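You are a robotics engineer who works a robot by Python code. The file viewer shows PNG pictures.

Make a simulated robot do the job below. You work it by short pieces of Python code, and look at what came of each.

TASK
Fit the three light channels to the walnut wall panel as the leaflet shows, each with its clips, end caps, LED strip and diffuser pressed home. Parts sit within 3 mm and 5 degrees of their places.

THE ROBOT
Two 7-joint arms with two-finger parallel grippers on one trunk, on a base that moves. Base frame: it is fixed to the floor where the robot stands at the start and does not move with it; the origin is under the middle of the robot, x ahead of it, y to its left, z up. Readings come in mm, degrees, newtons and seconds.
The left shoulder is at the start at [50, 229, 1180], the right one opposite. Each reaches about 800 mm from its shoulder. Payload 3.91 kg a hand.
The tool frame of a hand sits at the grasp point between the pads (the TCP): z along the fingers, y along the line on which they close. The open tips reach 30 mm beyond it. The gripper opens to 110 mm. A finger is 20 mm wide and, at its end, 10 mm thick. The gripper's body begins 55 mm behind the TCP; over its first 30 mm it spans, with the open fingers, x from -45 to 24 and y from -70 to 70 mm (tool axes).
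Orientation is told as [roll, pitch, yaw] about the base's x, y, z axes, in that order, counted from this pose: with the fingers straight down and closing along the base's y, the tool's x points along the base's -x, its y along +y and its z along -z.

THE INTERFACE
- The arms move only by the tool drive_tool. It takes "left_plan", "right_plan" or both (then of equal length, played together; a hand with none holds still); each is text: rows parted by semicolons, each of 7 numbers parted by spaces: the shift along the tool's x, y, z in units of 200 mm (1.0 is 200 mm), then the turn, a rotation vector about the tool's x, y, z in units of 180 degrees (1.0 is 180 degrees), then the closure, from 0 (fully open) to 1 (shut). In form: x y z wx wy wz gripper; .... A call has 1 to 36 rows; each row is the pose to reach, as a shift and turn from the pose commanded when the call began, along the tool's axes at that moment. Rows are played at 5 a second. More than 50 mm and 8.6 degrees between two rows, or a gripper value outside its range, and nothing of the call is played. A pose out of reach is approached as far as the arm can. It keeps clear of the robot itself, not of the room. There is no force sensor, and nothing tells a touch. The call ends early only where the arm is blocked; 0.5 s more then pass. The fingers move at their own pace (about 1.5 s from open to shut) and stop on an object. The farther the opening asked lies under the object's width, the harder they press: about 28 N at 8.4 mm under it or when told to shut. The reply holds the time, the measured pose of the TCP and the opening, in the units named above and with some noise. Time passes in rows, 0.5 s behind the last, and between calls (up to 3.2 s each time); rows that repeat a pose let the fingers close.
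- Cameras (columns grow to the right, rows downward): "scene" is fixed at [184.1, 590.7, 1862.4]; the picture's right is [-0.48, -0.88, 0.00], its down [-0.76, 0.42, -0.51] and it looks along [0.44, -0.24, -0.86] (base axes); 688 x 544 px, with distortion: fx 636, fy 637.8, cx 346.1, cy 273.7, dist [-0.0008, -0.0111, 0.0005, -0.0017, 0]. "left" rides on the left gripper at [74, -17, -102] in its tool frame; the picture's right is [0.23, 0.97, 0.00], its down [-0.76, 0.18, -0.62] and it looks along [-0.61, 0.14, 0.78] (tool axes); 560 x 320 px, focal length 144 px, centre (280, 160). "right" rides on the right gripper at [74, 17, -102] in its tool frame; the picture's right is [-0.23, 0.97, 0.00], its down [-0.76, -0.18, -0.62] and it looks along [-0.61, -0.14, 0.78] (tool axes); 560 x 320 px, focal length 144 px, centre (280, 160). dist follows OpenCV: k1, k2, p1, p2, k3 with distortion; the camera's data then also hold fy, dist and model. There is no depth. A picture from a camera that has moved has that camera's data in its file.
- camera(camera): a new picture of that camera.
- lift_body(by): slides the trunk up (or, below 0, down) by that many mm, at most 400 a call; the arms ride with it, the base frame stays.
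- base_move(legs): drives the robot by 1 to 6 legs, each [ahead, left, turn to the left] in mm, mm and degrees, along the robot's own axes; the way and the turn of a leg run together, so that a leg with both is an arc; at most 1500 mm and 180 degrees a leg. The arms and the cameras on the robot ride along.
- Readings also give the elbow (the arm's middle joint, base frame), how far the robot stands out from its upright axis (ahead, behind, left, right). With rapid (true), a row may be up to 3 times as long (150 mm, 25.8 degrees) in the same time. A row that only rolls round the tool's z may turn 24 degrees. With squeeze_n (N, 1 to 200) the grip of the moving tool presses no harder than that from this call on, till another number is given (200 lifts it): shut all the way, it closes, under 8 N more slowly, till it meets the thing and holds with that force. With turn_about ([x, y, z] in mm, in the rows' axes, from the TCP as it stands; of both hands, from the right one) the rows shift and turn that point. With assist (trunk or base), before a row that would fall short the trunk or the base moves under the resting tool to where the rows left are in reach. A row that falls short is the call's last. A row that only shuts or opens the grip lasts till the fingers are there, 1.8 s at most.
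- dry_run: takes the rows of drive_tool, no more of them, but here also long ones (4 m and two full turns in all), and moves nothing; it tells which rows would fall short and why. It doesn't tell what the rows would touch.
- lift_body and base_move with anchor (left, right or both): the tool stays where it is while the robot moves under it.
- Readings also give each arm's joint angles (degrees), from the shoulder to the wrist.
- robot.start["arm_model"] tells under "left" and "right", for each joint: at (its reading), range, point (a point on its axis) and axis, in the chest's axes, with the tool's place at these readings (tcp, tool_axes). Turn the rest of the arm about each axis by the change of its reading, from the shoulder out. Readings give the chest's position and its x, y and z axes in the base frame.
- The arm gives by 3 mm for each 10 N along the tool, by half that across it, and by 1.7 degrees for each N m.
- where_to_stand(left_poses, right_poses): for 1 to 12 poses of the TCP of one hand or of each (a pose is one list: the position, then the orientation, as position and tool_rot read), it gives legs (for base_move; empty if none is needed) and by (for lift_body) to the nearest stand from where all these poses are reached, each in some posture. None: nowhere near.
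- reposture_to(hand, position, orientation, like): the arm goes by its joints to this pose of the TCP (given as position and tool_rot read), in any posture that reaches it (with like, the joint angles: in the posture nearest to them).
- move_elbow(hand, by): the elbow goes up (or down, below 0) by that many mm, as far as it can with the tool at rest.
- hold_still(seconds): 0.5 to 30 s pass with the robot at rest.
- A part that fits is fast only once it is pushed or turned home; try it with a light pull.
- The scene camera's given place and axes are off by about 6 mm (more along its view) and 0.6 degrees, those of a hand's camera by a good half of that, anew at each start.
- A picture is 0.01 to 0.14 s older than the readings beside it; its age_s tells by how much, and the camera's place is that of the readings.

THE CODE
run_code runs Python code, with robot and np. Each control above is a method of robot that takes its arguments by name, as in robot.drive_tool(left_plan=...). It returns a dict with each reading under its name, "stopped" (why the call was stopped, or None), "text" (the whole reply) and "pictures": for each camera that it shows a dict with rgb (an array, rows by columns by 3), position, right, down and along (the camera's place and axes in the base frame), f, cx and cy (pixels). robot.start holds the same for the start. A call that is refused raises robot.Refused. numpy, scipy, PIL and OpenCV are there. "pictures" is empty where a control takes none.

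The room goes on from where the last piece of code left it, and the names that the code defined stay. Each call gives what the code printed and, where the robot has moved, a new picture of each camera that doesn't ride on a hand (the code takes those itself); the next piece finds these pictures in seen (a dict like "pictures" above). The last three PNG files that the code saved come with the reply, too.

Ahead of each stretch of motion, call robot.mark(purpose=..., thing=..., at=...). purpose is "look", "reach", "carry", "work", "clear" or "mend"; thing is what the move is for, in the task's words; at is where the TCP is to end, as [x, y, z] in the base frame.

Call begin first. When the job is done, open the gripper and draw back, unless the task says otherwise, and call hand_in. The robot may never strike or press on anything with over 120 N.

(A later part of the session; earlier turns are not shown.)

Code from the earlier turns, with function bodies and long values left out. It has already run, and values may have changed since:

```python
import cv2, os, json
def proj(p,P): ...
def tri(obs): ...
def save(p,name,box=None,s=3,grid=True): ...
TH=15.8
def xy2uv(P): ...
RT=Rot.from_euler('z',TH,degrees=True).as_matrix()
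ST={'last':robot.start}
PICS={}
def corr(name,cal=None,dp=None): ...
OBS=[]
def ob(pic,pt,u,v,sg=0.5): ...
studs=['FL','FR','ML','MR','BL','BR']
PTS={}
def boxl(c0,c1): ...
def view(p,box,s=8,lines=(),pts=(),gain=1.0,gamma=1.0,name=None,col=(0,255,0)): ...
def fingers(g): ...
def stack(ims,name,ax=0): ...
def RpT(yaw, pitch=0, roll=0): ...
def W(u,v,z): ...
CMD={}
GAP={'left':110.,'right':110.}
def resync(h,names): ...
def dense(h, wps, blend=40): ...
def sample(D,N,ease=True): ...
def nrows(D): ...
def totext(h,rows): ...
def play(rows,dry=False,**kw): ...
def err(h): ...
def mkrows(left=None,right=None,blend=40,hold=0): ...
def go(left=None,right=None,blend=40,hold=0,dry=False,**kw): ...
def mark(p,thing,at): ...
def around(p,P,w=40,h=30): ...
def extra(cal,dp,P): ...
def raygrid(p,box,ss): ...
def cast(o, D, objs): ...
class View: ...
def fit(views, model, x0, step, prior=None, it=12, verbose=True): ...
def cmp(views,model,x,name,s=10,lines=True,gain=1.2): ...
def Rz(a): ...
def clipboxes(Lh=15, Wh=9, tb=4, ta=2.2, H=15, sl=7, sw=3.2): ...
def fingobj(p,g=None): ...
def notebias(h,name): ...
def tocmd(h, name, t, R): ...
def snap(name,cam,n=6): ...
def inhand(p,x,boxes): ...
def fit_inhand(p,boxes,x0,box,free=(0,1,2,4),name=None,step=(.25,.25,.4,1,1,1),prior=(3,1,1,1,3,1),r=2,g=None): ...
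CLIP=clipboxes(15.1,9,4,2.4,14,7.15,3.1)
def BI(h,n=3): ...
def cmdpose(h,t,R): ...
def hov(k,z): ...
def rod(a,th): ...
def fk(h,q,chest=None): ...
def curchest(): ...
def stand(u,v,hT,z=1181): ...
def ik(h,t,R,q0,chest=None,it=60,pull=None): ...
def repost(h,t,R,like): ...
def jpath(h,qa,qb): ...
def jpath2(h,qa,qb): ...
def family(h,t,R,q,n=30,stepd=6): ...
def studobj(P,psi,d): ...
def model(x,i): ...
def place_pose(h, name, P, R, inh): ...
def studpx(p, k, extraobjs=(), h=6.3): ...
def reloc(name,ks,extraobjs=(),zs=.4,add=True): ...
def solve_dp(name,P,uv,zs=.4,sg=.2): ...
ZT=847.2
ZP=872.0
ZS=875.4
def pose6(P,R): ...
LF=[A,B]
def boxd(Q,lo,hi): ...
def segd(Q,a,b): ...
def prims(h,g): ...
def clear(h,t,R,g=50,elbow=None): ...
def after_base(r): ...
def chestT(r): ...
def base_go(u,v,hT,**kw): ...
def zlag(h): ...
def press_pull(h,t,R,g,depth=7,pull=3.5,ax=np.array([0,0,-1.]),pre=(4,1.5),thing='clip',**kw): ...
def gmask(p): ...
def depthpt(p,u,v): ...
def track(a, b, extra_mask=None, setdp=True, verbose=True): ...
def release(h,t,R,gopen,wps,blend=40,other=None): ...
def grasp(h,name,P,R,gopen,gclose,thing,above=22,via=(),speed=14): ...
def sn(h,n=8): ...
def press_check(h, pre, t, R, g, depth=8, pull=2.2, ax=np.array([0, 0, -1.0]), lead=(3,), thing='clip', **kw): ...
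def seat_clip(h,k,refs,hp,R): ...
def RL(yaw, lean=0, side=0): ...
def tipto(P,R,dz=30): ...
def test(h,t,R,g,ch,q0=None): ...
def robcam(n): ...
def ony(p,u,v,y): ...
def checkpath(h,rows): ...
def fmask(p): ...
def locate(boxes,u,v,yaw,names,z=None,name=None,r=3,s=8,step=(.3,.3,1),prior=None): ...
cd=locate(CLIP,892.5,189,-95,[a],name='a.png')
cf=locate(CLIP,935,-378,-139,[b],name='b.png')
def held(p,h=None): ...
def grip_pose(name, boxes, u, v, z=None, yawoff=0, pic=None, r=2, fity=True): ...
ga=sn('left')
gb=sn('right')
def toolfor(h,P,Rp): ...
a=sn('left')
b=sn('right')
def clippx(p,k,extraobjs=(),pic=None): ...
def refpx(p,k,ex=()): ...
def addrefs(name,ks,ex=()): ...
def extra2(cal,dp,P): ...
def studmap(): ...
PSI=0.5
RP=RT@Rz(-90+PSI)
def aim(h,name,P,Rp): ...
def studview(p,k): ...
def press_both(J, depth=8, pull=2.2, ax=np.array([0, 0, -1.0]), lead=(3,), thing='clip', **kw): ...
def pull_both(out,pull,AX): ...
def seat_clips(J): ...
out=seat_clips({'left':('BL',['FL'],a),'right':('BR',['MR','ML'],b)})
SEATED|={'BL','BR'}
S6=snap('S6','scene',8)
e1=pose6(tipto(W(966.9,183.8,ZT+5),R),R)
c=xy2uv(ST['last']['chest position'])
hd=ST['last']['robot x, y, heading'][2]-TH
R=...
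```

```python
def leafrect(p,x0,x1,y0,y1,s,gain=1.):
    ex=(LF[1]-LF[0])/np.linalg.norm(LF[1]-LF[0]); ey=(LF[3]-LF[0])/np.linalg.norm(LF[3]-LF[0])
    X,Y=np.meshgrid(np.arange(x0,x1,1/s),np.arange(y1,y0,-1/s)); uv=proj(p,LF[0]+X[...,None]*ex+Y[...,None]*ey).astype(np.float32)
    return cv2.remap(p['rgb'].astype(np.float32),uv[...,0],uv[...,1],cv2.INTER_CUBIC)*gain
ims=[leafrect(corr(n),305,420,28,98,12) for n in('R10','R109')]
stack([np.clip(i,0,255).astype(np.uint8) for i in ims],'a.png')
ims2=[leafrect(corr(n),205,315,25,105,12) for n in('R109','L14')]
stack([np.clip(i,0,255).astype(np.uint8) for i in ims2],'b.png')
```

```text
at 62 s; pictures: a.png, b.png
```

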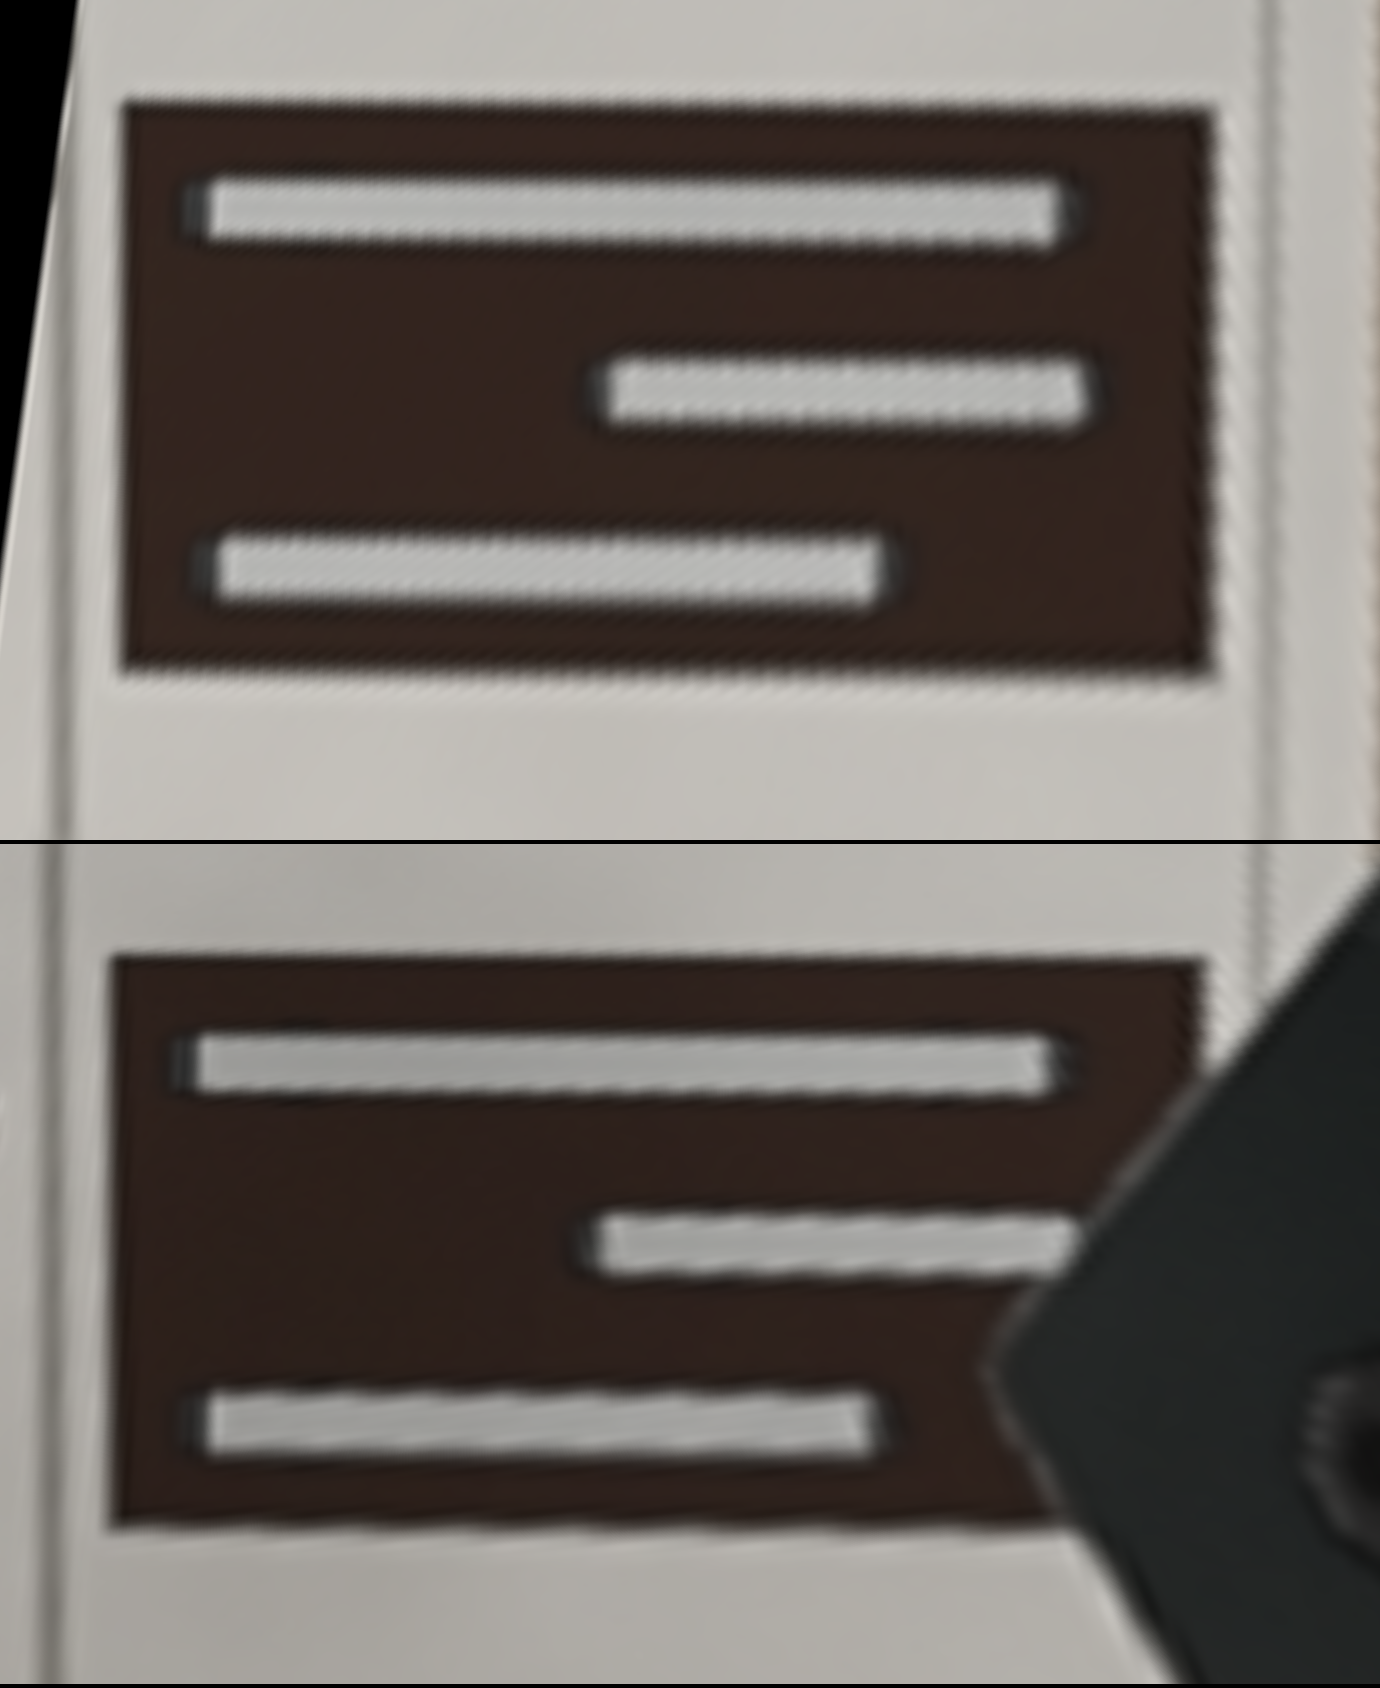

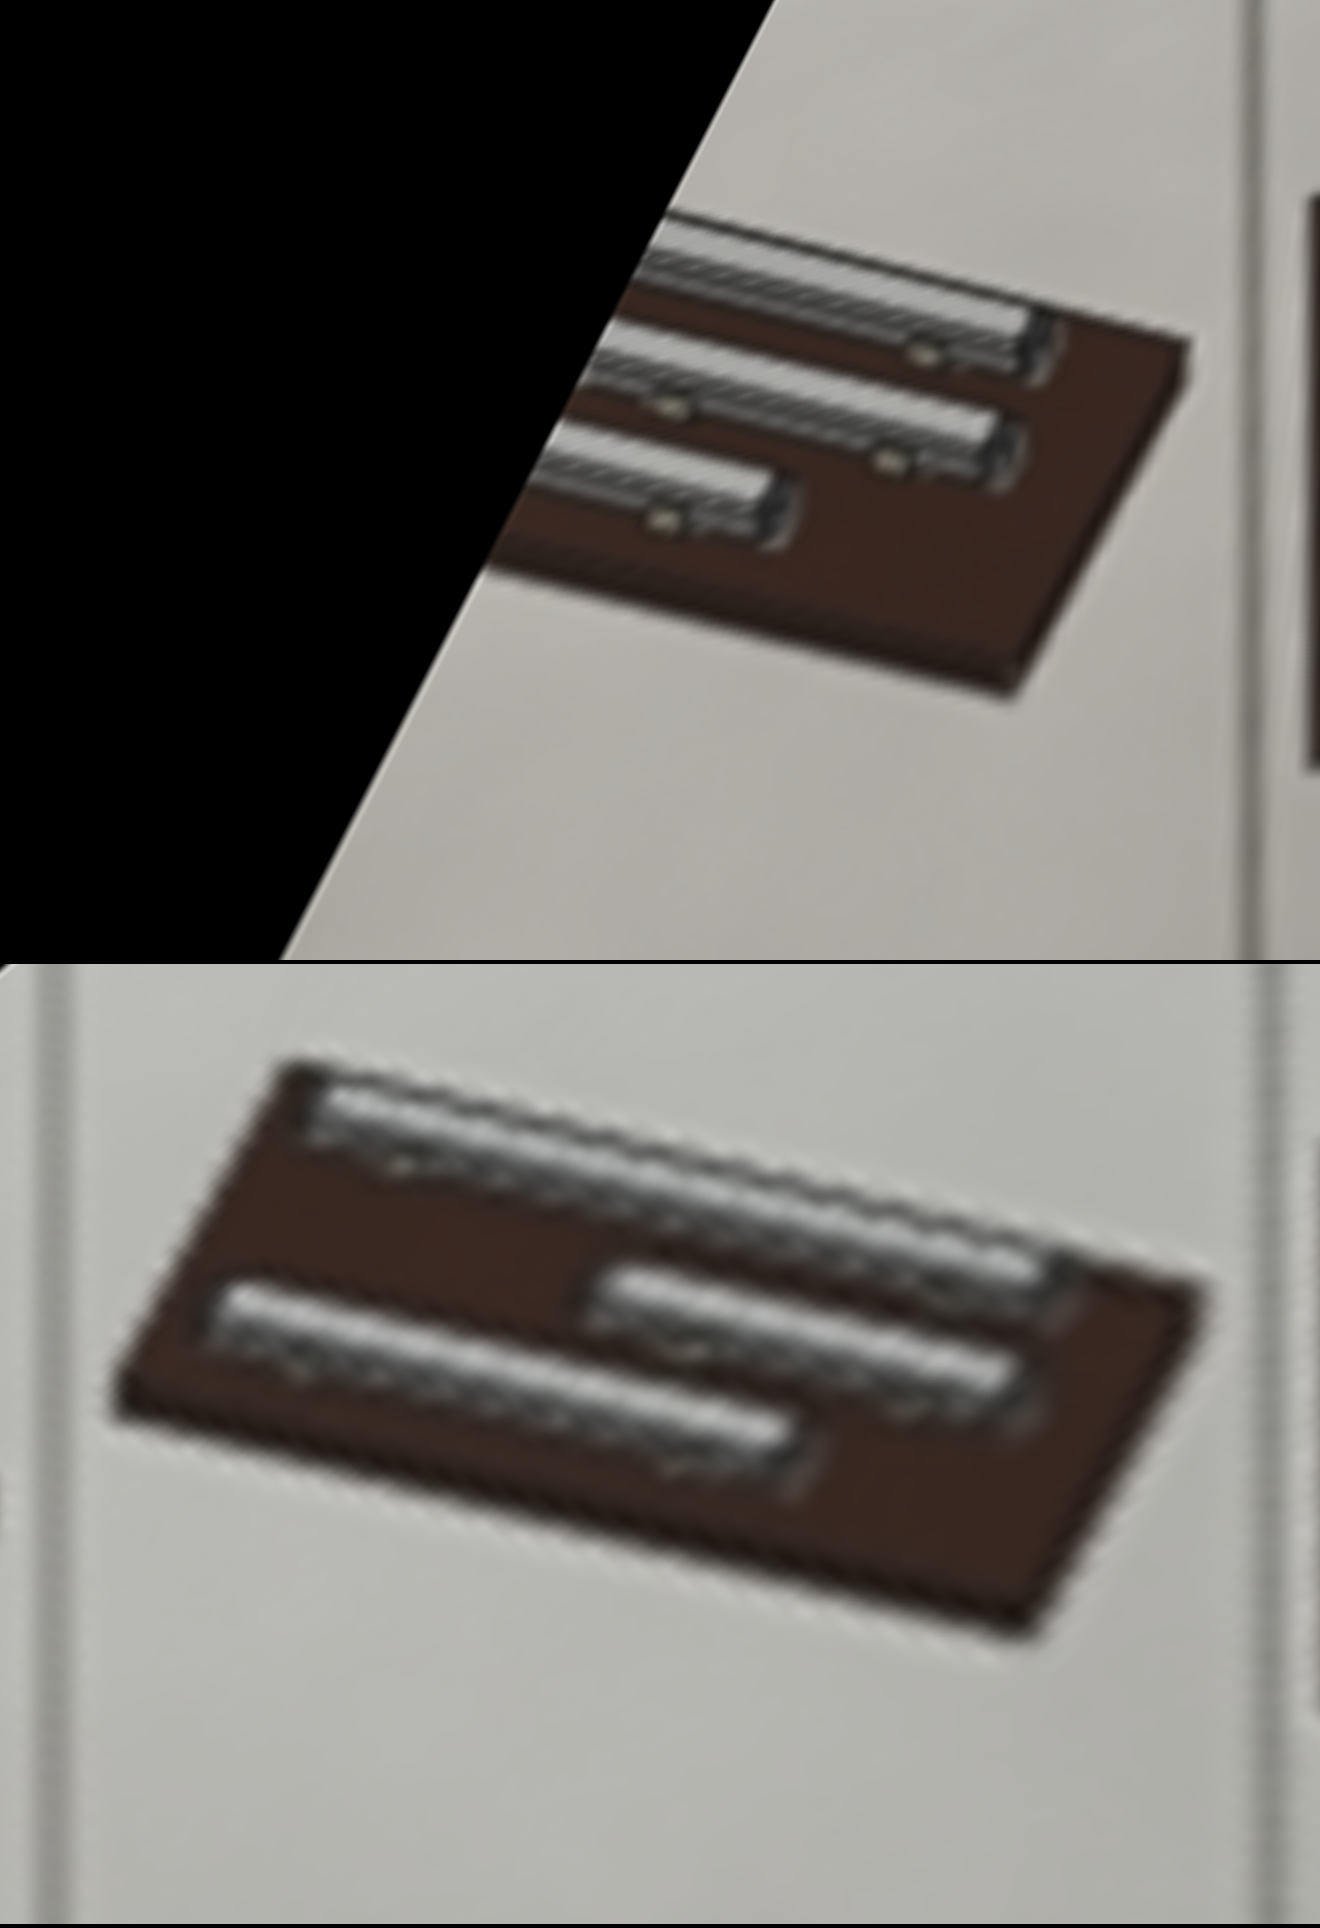

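```python
def chanboxes(L,w=12,H=17,tw=2,tf=3):
    # long axis along x, closing direction y
    return [((-L/2,-w,0),(L/2,-w+tw,H),1),((-L/2,w-tw,0),(L/2,w,H),2),((-L/2,-w+tw,0),(L/2,w-tw,tf),3)]
def objlines(o,col=None): return [((o[0]+o[1]@a,o[0]+o[1]@b) if col is None else (o[0]+o[1]@a,o[0]+o[1]@b,col)) for lo,hi,_ in o[2] for a,b in boxl(lo,hi)]
def pobj(u,v,yaw,bx,z=None): return (W(u,v,ZT if z is None else z),RT@Rz(yaw),bx)
# top outer corners by hand
Rr=corr('R10');Sc=corr('S0');R2=corr('R2');L2=corr('L2');L12=corr('L12');L1=corr('L1')
print('long near',tri([(Sc,599.5,217.5),(Rr,165,135.3),(R2,51,181)]),tri([(Sc,606.5,210.5),(Rr,171,146),(R2,40,184)]))
print('long far',tri([(Sc,453,127),(Rr,368.5,128.5)]),tri([(Sc,459.5,121),(Rr,364.5,140)]))
print('short R',tri([(L2,124.3,126.8),(L12,169.5,148),(L1,200.5,82.5)]),tri([(L2,126,141.8),(L12,177.5,158.5),(L1,197.3,89.8)]))
oL=pobj(681,-346,3.7,chanboxes(360)); oM=pobj(741,-408,0,chanboxes(280)); oS=pobj(606,284,76,chanboxes(200))
stack([view(Rr,(155,115,380,180),7,objlines(oL)+objlines(oM)),view(Sc,(445,90,615,228),6,objlines(oL)+objlines(oM))],'a.png')
stack([view(L12,(160,70,265,165),8,objlines(oS)),view(Sc,(265,360,392,445),8,objlines(oS))],'b.png')
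```

```text
long near (array([ 578.51707695, -190.49001234,  864.05057227]), [1.7, 1.1, 2.8]) (array([ 585.15648743, -212.43517362,  863.98930346]), [0.7, 1.5, 2.2])
long far (array([912.42113525, -72.00496054, 866.01267418]), [0.0, 0.0]) (array([918.28096616, -92.17501246, 868.49328378]), [0.1, 0.1])
short R (array([497.05138061, 345.5970904 , 860.24156819]), [3.9, 3.5, 0.6]) (array([518.61690851, 343.85056676, 864.56406463]), [1.0, 0.5, 1.2])
at 62 s; pictures: a.png, b.png
```

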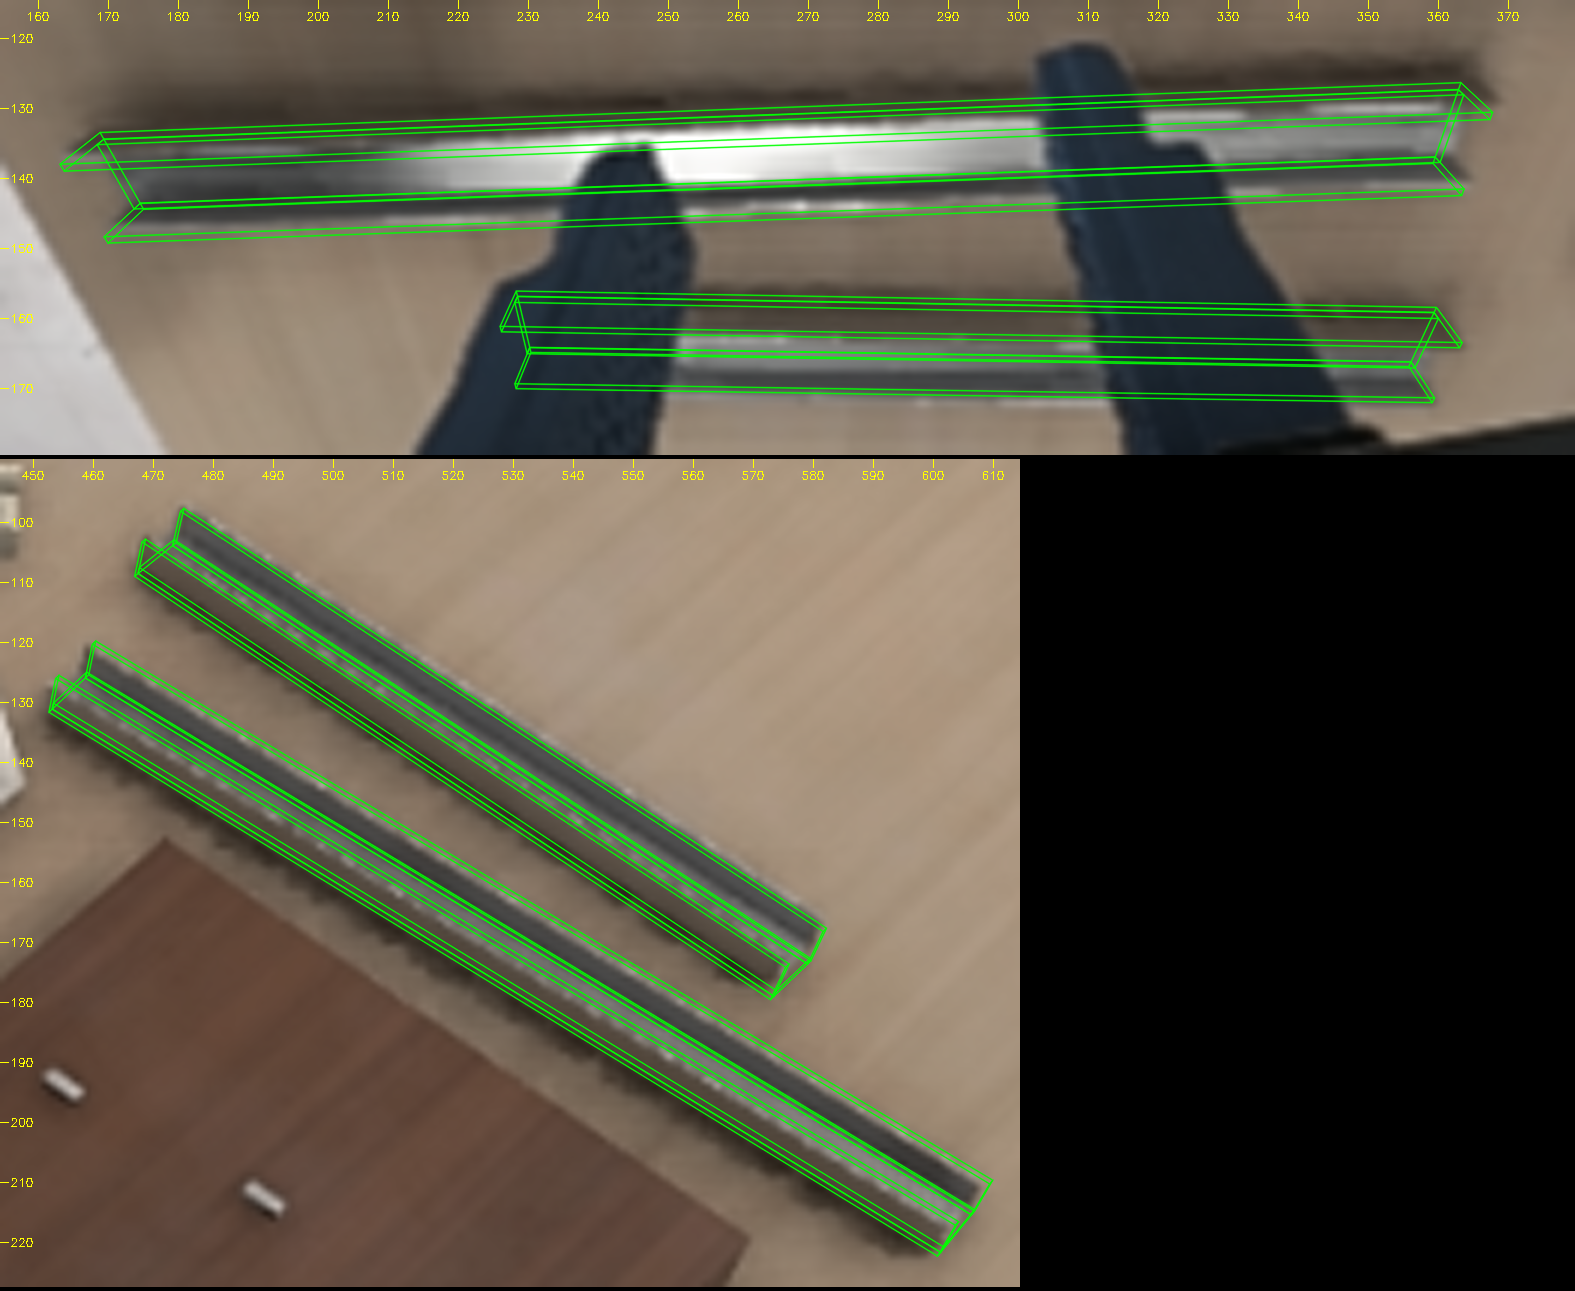

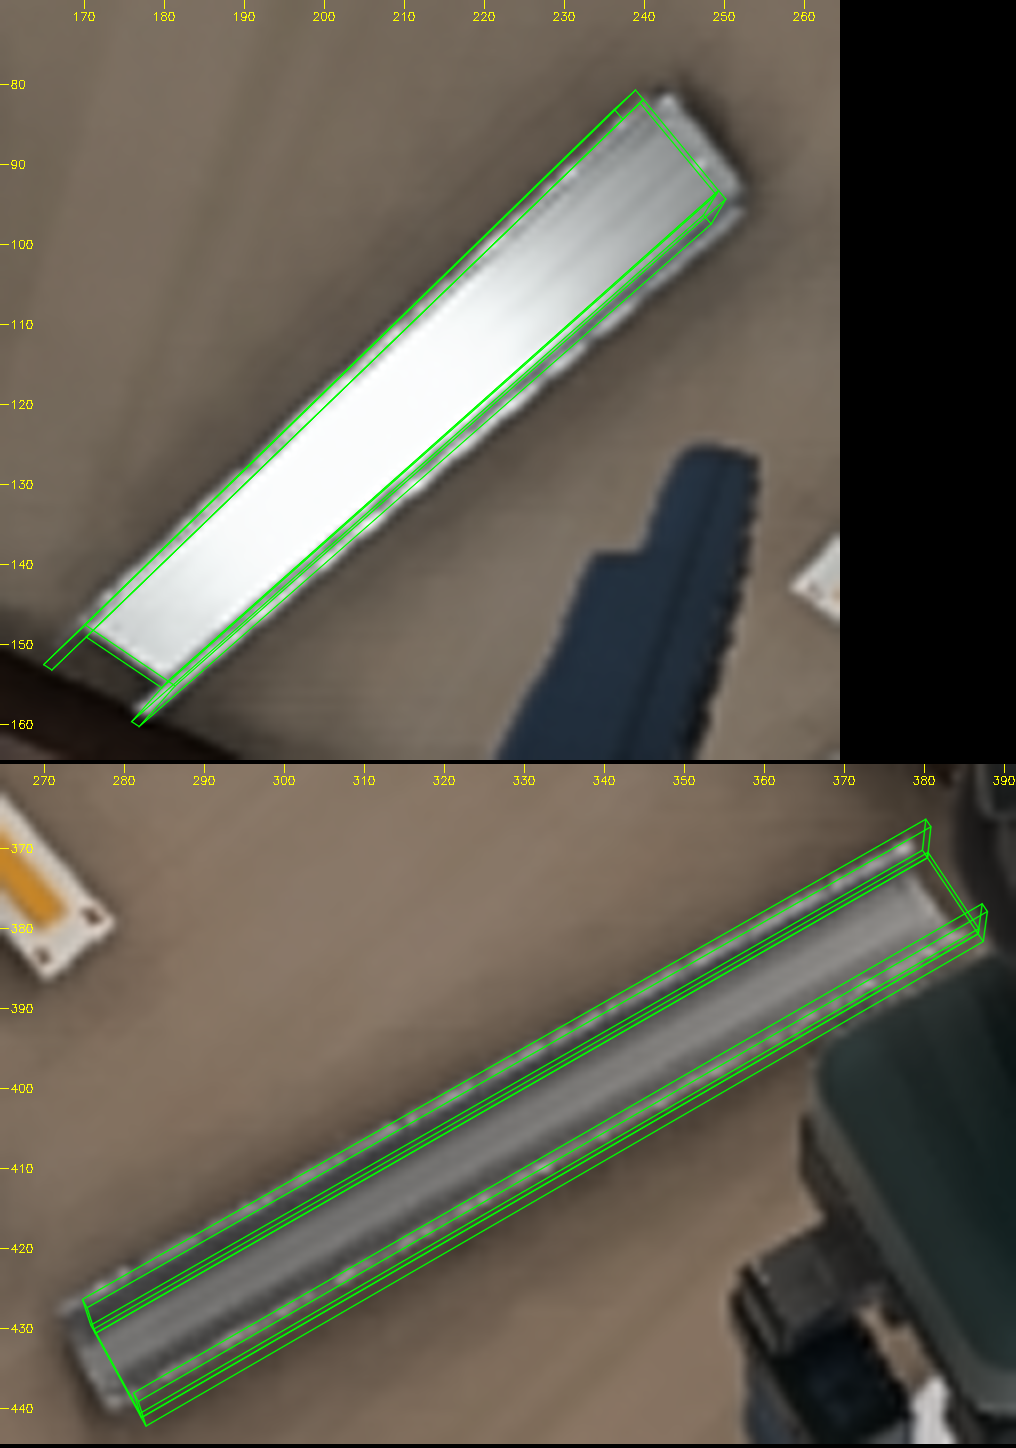

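```python
def release_rows(h,t,R,gopen,wps,blend=40):
    g0=GAP[h]; CM=CMD[h]; rows=[(t,R,g0),(t,R,gopen)]
    CMD[h]=(t,R); GAP[h]=gopen; D=dense(h,wps,blend); CMD[h]=CM; GAP[h]=g0; return rows,D
def release2(J,blend=40):
    # J: h -> (t,R,gopen,wps)
    X={h:release_rows(h,*J[h],blend) for h in J}; N=max(nrows(x[1]) for x in X.values())
    return {h:x[0]+sample(x[1],N) for h,x in X.items()}
Re=RL(-130,6); Pe=tipto(W(966.9,183.8,ZT+5.5),Re)
ol,orr=out['left'],out['right']
rows=release2({'left':(ol['seat'],ol['R'],46,[(ol['seat']+[0,0,50],None),(W(830,225,965),RL(-112,8)),(Pe+W(-8,18,45),Re,46)]),
 'right':(orr['seat'],orr['R'],46,[(orr['seat']+[0,0,55],None),(W(681,-345,1000),RL(3.7),46)])})
checkpath('left',rows['left']);checkpath('right',rows['right']); play(rows,dry=True)
rows2={'left':rows['left']+[(Pe,Re,46)]}; play(rows2,dry=True)
```

```text
left path clearance {'leaf': 18, 'wall': 87, 'low': 29} ik err 0.0 q end [  82.   29.  -85.   37.   91.  -88. -116.]
right path clearance {'leaf': 80, 'wall': 326, 'low': 30} ik err 0.0 q end [  90.   62.  -87.  118.  -89.   92. -134.]
every row is in reach
every row is in reach
at 62 s; pictures: scene
```

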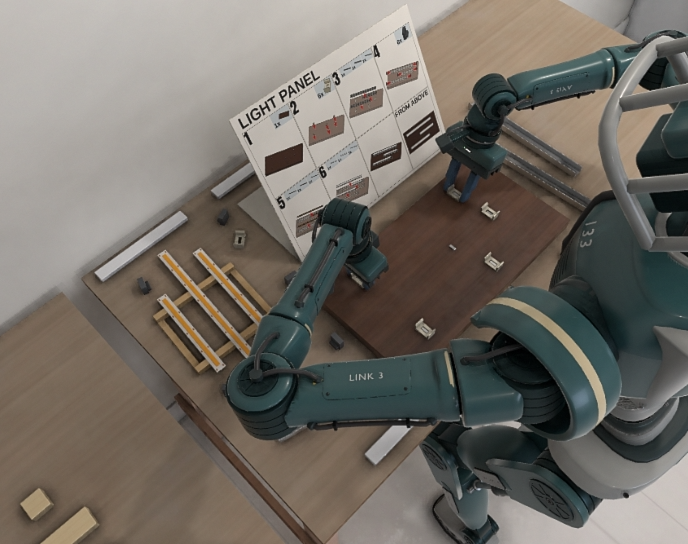

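```python
rows=release2({'left':(ol['seat'],ol['R'],46,[(ol['seat']+[0,0,50],None),(W(820,240,965),RL(-112,9)),(Pe+W(-8,22,45),Re,46)]),
 'right':(orr['seat'],orr['R'],46,[(orr['seat']+[0,0,55],None),(W(681,-345,1000),RL(3.7),46)])})
checkpath('left',rows['left'])
mark('reach','clip',Pe); play(rows)
a=sn('left');bL=sn('right')
ce=locate(CLIP,966.9,183.8,-138,[a],name='a.png')
stack([view(corr(a),(0,0,560,220),2.6),view(corr(bL),(0,0,560,220),2.6)],'c.png')
```

```text
left path clearance {'leaf': 22, 'wall': 87, 'low': 29} ik err 0.0 q end [  82.   29.  -85.   36.   91.  -88. -117.]
left at [962.7 209.7 926.8] [  -0.2   -6.  -130. ] meas-cmd [ 1.8  1.5 -0.7] [ 0.1  0.2 -0. ] gap 45.7 q [82.2, 29.0, -83.8, 36.3, 89.4, -88.8, -116.8] t 65.5
right at [ 684.3 -347.2 1000.8] [ 0.  -0.4  3.6] meas-cmd [ 3.3 -2.2  0.8] [ 0.  -0.4 -0.1] gap 45.8 q [88.3, 61.9, -84.9, 117.8, -89.2, 93.3, -134.0] t 65.5
{"left joints allow a turn about the tool's z of": [50.0, -290.0], "right joints allow a turn about the tool's z of": [300.0, -30.0]}
bias left [ 1.14  1.15 -0.97] [0.11 0.13 0.01]
bias right [ 1.97 -1.15  1.07] [ 0.04 -0.35 -0.07]
fit [ 967.36  184.54 -137.94] rms 8.27 it 0
at 65 s; pictures: scene, a.png, c.png
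```

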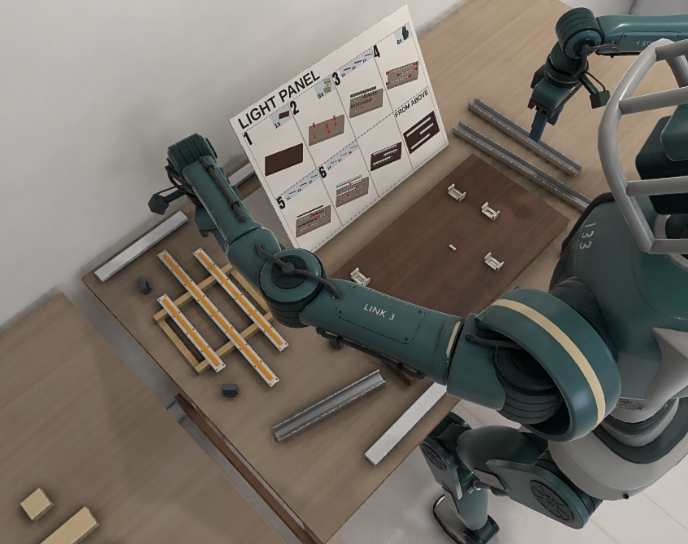

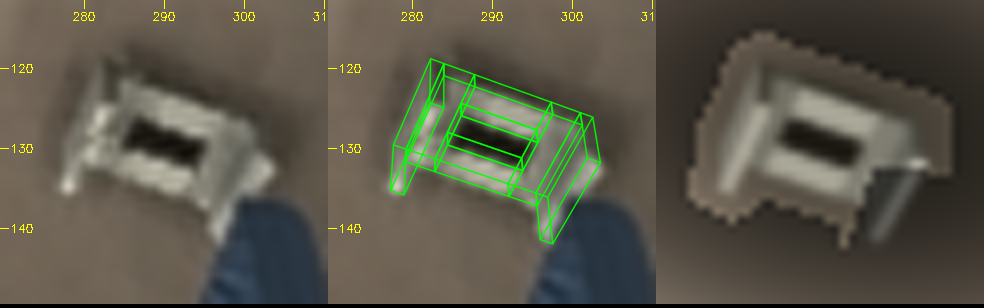

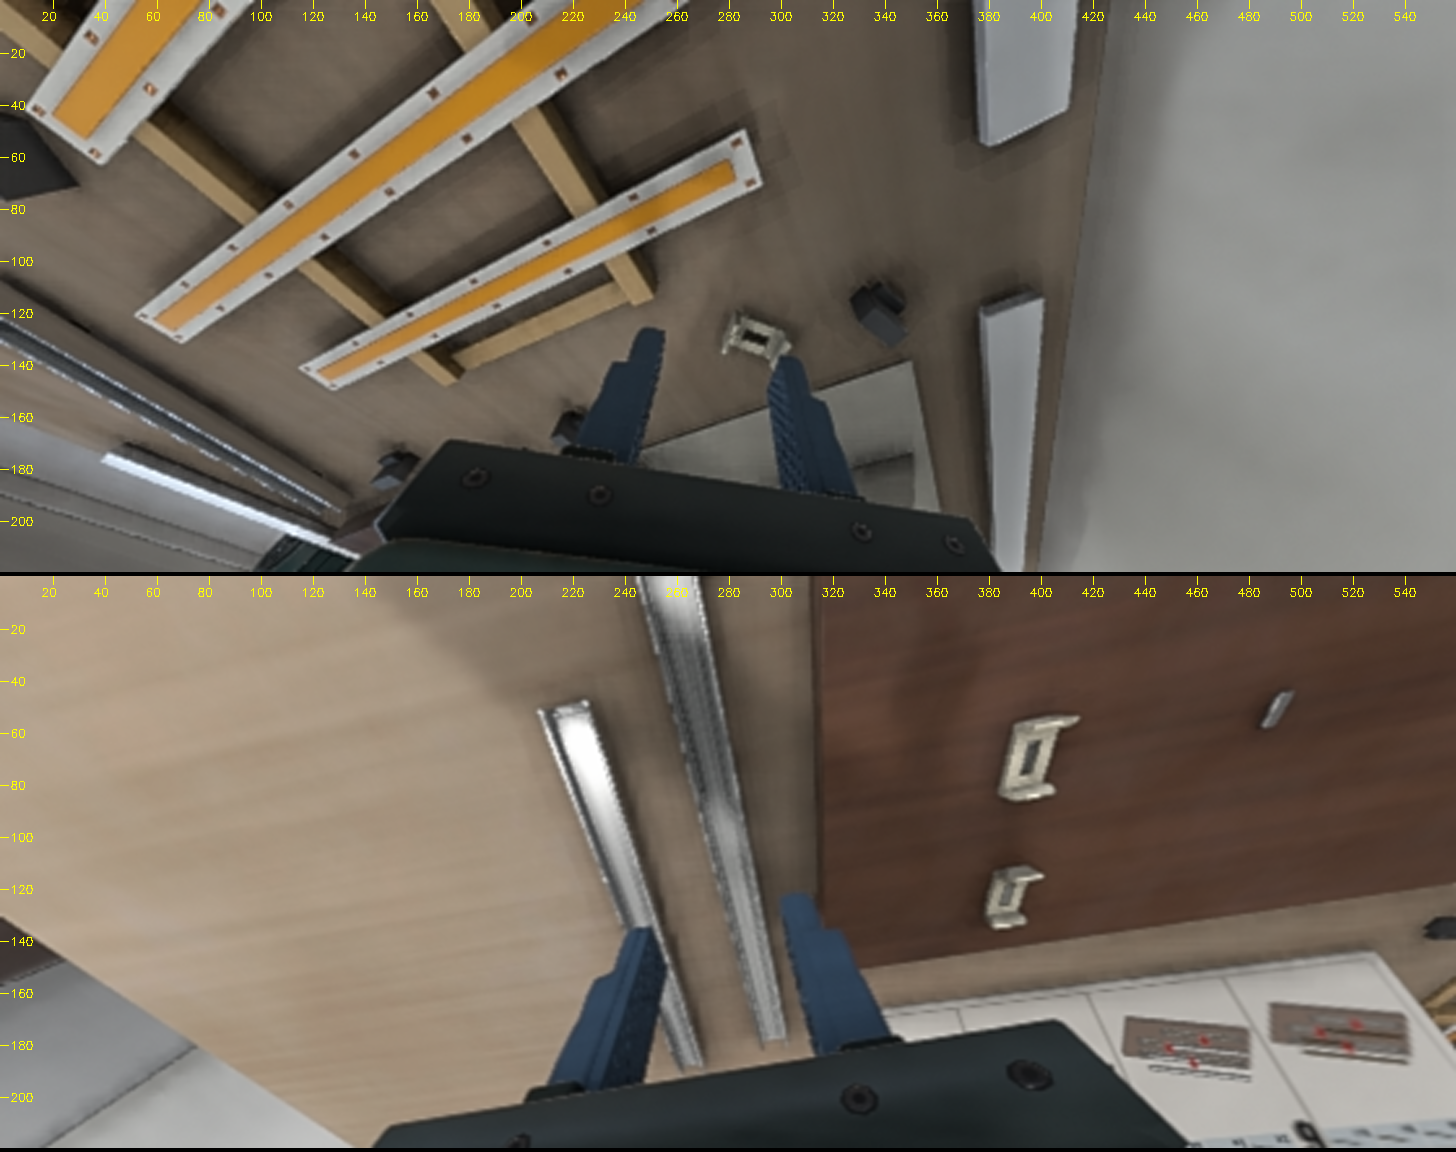

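```python
Re=RL(-134,6); Pe=tipto(W(ce[0]-.4,ce[1]-.4,ZT+5.3),Re)
t,Rc=tocmd('left',a,Pe,Re)
rows=mkrows([(t+W(0,2,20),Rc,45,25),(t,Rc,45,13)],blend=8); rows['left']+=[(t,Rc,18.)]
checkpath('left',rows['left']); r=play(rows,dry=True)
if r['text'].startswith('every'):
    play(rows); ga=sn('left'); grip_pose(ga,CLIP,*ce[:2],pic='a.png')
    tl,Rl=cmdpose('left',*toolfor('left',hov('ML',ZS+27),RP))
    wl=[(CMD['left'][0]+W(-8,22,60),None),(W(800,225,958),RL(-112,6)),(tl+[0,0,18],Rl),(tl,Rl,None,20)]
    rows=mkrows(wl); checkpath('left',rows['left']); r=play(rows,dry=True)
```

```text
left path clearance {'leaf': 16, 'wall': 74, 'low': 5} ik err 0.0 q end [  79.   21.  -84.   25.   89.  -84. -124.]
every row is in reach
left at [969.7 187.6 881.7] [   0.3   -6.2 -134. ] meas-cmd [ 1.7  2.3 -1.6] [-0.2  0.1  0. ] gap 29.9 q [78.5, 21.0, -83.1, 24.9, 88.3, -84.6, -124.6] t 67.3
{"left joints allow a turn about the tool's z of": [40.0, -290.0]}
bias left [ 2.17  1.33 -2.01] [-0.23  0.01  0.04]
fit [ 0.73 -0.49] rms 6.79 it 2
left held at [-0.42 -0.49 34.75] gap 29.9
left path clearance {'leaf': 15, 'wall': 77, 'low': 28} ik err 0.0 q end [ 77.  23. -87. 116.  78. -87.   9.]
every row is in reach
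at 67 s; pictures: scene, a.png
```

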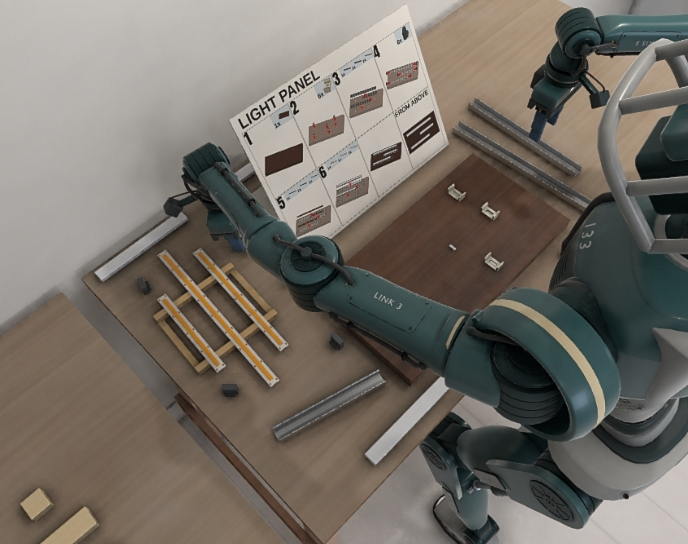

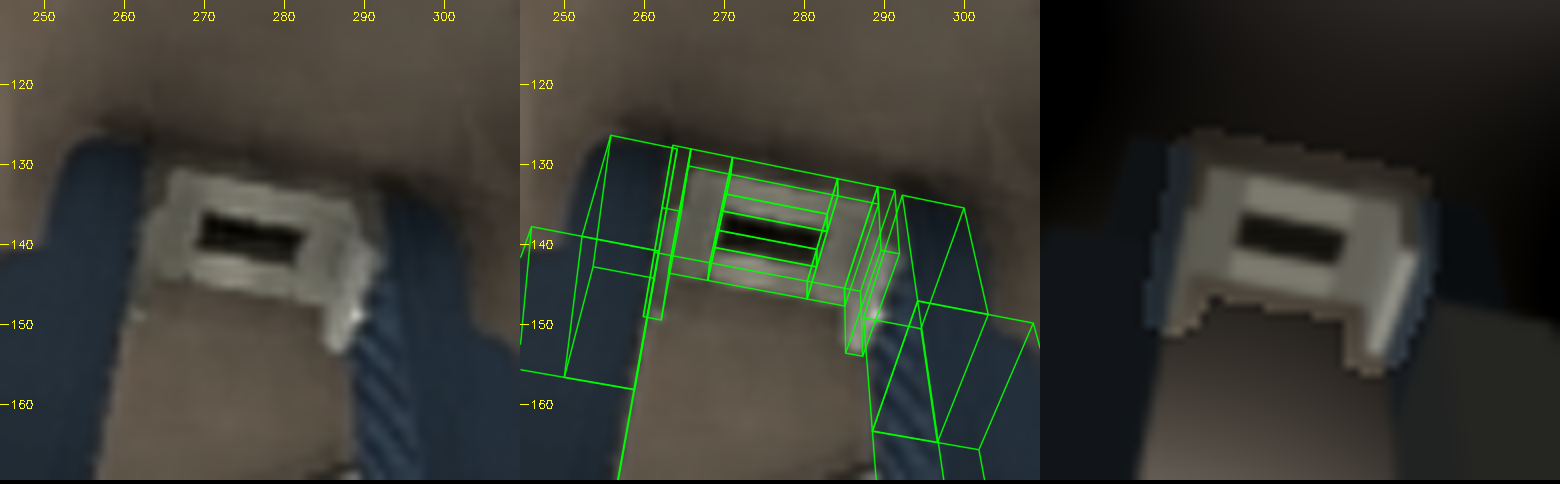

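```python
mark('carry','clip',hov('ML',908))
wl=[(CMD['left'][0]+W(-8,28,55),None),(W(800,245,958),RL(-112,6)),(tl+[0,0,18],Rl),(tl,Rl,None,20)]
rows=mkrows(wl); checkpath('left',rows['left']); play(rows)
a=sn('left'); uv=addrefs(a,['ML','FR','BR'],[held(corr(a))]); solve_dp(a,[PTS[k] for k in('ML','FR','BR')],uv,zs=1,sg=.25)
view(corr(a),(100,0,560,220),3,pts=[PTS[k] for k in studs],name='a.png');
```

```text
left path clearance {'leaf': 22, 'wall': 77, 'low': 26} ik err 0.0 q end [ 77.  23. -87. 116.  78. -87.   9.]
left at [658.4 -75.7 941.6] [  0.2  -6.  -89.5] meas-cmd [-0.5 -0.5  3.1] [0.2 0.1 0. ] gap 29.9 q [79.5, 23.0, -89.0, 116.2, 78.7, -85.7, 9.6] t 70.7
{"left joints allow a turn about the tool's z of": [180.0, -170.0]}
bias left [-0.5  -0.41  2.16] [ 0.25  0.11 -0.04]
L119 ML seen-pred [ 0.11 -2.2 ]
L119 FR seen-pred [-0.32 -3.11]
L119 BR seen-pred [0. 0.]
tool [658.32 -74.03 939.86] tool-cmd [-0.57  1.22  1.37] res [ 0.03 -0.14 -0.03 -0.41 -0.18  0.82]
at 71 s; pictures: scene, a.png
```

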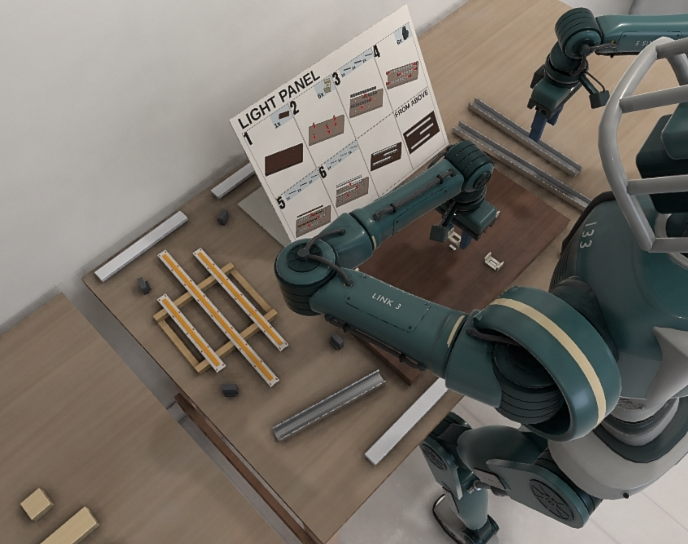

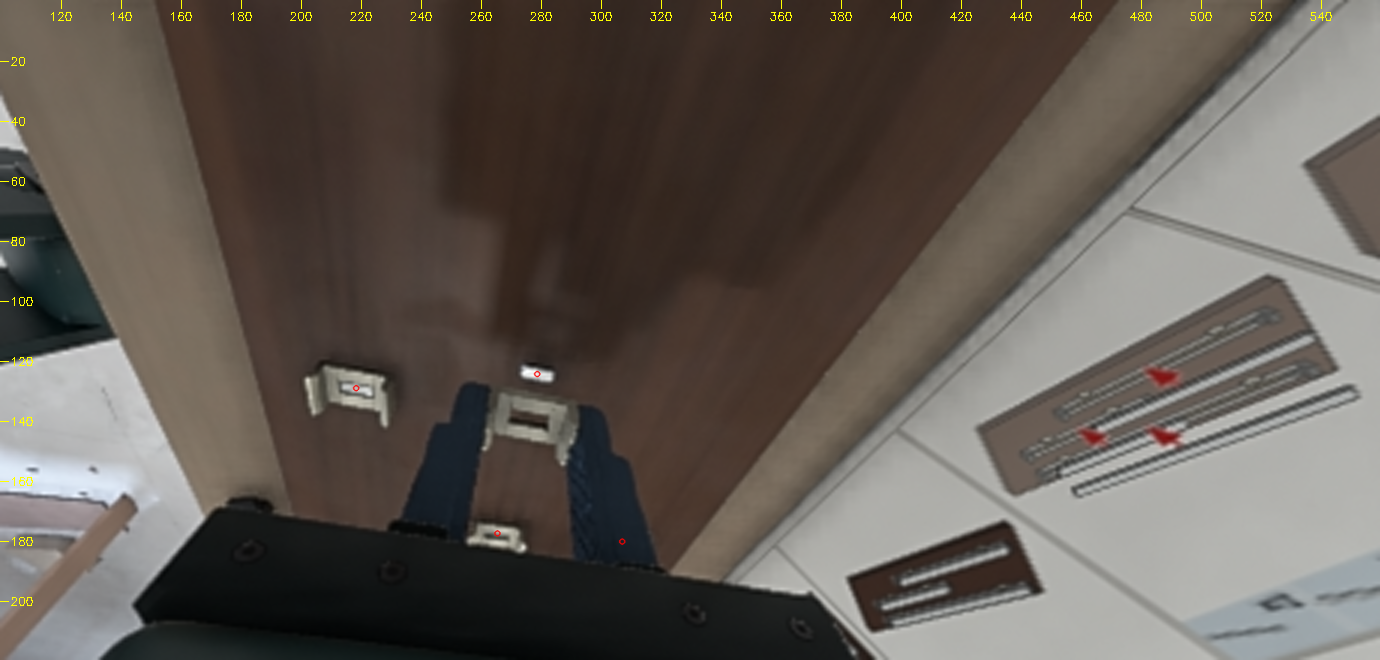

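```python
OBS[:]=[o for o in OBS if not(o[0]==a and o[1]=='BR')]
solve_dp(a,[PTS[k] for k in('ML','FR')],uv[:2],zs=1,sg=.25)
out=seat_clips({'left':('ML',['FR'],a)})
```

```text
tool [658.29 -74.37 938.73] tool-cmd [-0.59  0.89  0.24] res [ 0.12  0.15 -0.26 -0.17]
left at [660.  -75.5 912.6] [  0.7  -6.2 -89.8] meas-cmd [-1.4  0.2  0.9] [ 0.2 -0.3 -0.3] gap 29.9 q [76.7, 23.1, -91.3, 115.0, 74.6, -83.2, 8.7] t 71.5
{"left joints allow a turn about the tool's z of": [180.0, -180.0]}
bias left [-0.84 -0.48  0.13] [ 0.19 -0.18 -0.23]
 track L119 -> L120 n 68 med 0.26 moved [  2.6   -0.28 -28.43] rot [-0.42 -0.48 -0.25] tool [660.89 -74.65 910.3 ] tool-cmd [-0.48  1.04 -1.36]
tool [660.43 -74.71 911.55] tool-cmd [-0.95  0.98 -0.12] res [-0.13 -0.06]
left clip-stud [-0.19  0.05  1.75]
left at [660.9 -75.1 907.3] [  0.4  -6.5 -89.3] meas-cmd [-0.8  0.7  8.7] [-0.1 -0.3  0. ] gap 29.9 q [75.9, 23.3, -91.5, 114.5, 74.0, -82.4, 8.5] t 72.5
{"left joints allow a turn about the tool's z of": [180.0, -180.0]}
bias left [-0.91  0.44  8.86] [-0.23 -0.24  0.05]
 track L120 -> L121 n 82 med 0.09 moved [ 0.13  0.22 -5.66] rot [-0.37  0.17  0.49] tool [660.56 -74.49 905.89] tool-cmd [-1.18  1.29  7.27]
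  left seat-aim [-0.23  0.31 -0.62] force ~25 N
left at [661.1 -75.2 907.3] [ -0.   -6.5 -89.4] meas-cmd [-0.4  0.2 -0.9] [-0.1  0.1 -0.1] gap 29.9 q [75.9, 23.4, -91.4, 114.6, 74.3, -82.6, 8.5] t 73.3
{"left joints allow a turn about the tool's z of": [180.0, -180.0]}
bias left [-0.41 -0.03 -1.64] [-0.15  0.09 -0.13]
  left PULL moved 0.05 [ 0.2  -0.    0.05]
at 73 s; pictures: scene, c.png
```

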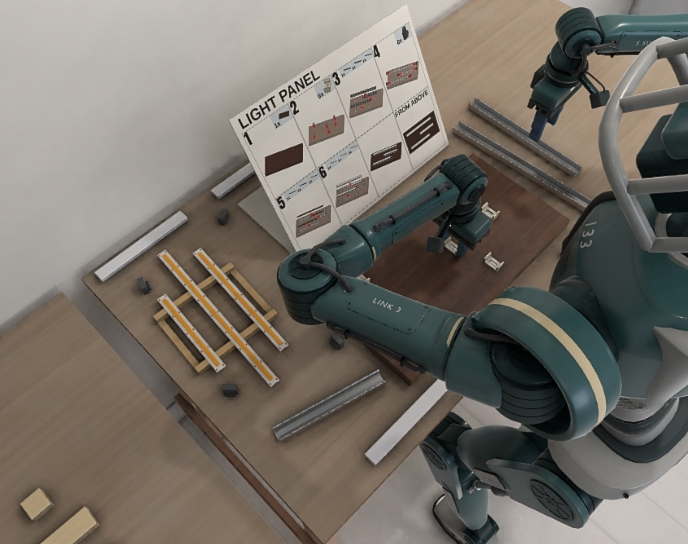

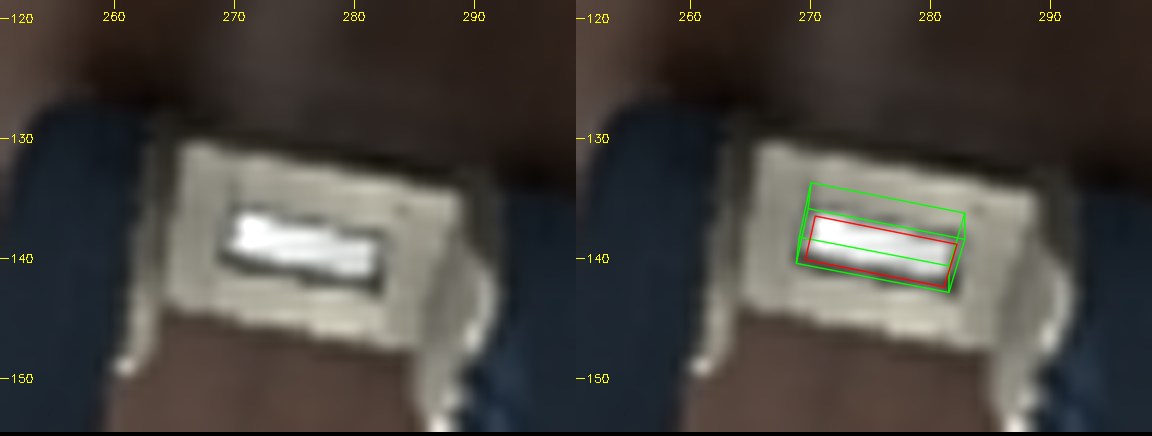

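```python
SEATED|={'ML'}
SEATED-={'ML'}; uv=addrefs(bL,['MR','BR','ML']); SEATED|={'ML'}
p=corr(bL); print(proj(p,PTS['pBR'])); ob(bL,'pBR',316.3,152.3,1.0)
p=corr('R105'); print(proj(p,PTS['pBR']),proj(p,PTS['lfR']))
SEATED-={'ML','BR'}; addrefs('R105',['BR','ML']); SEATED|={'ML','BR'}
stack([view(corr('R105'),(150,140,310,210),9,pts=[PTS['pBR'],PTS['lfR']]),view(corr(bL),(235,140,345,200),9,pts=[PTS['pBR']]),view(corr(bL),(190,0,330,80),9)],'a.png')
```

```text
R117 MR seen-pred [4.03 1.69]
R117 BR seen-pred [4.42 0.6 ]
R117 ML seen-pred [ 3.47 -0.9 ]
[317.55011722 151.54790133]
[171.26630768 194.61500412] [188.47795863 155.90737653]
R105 BR seen-pred [2.01 0.14]
R105 ML seen-pred [1.2 0.8]
at 73 s; pictures: a.png
```

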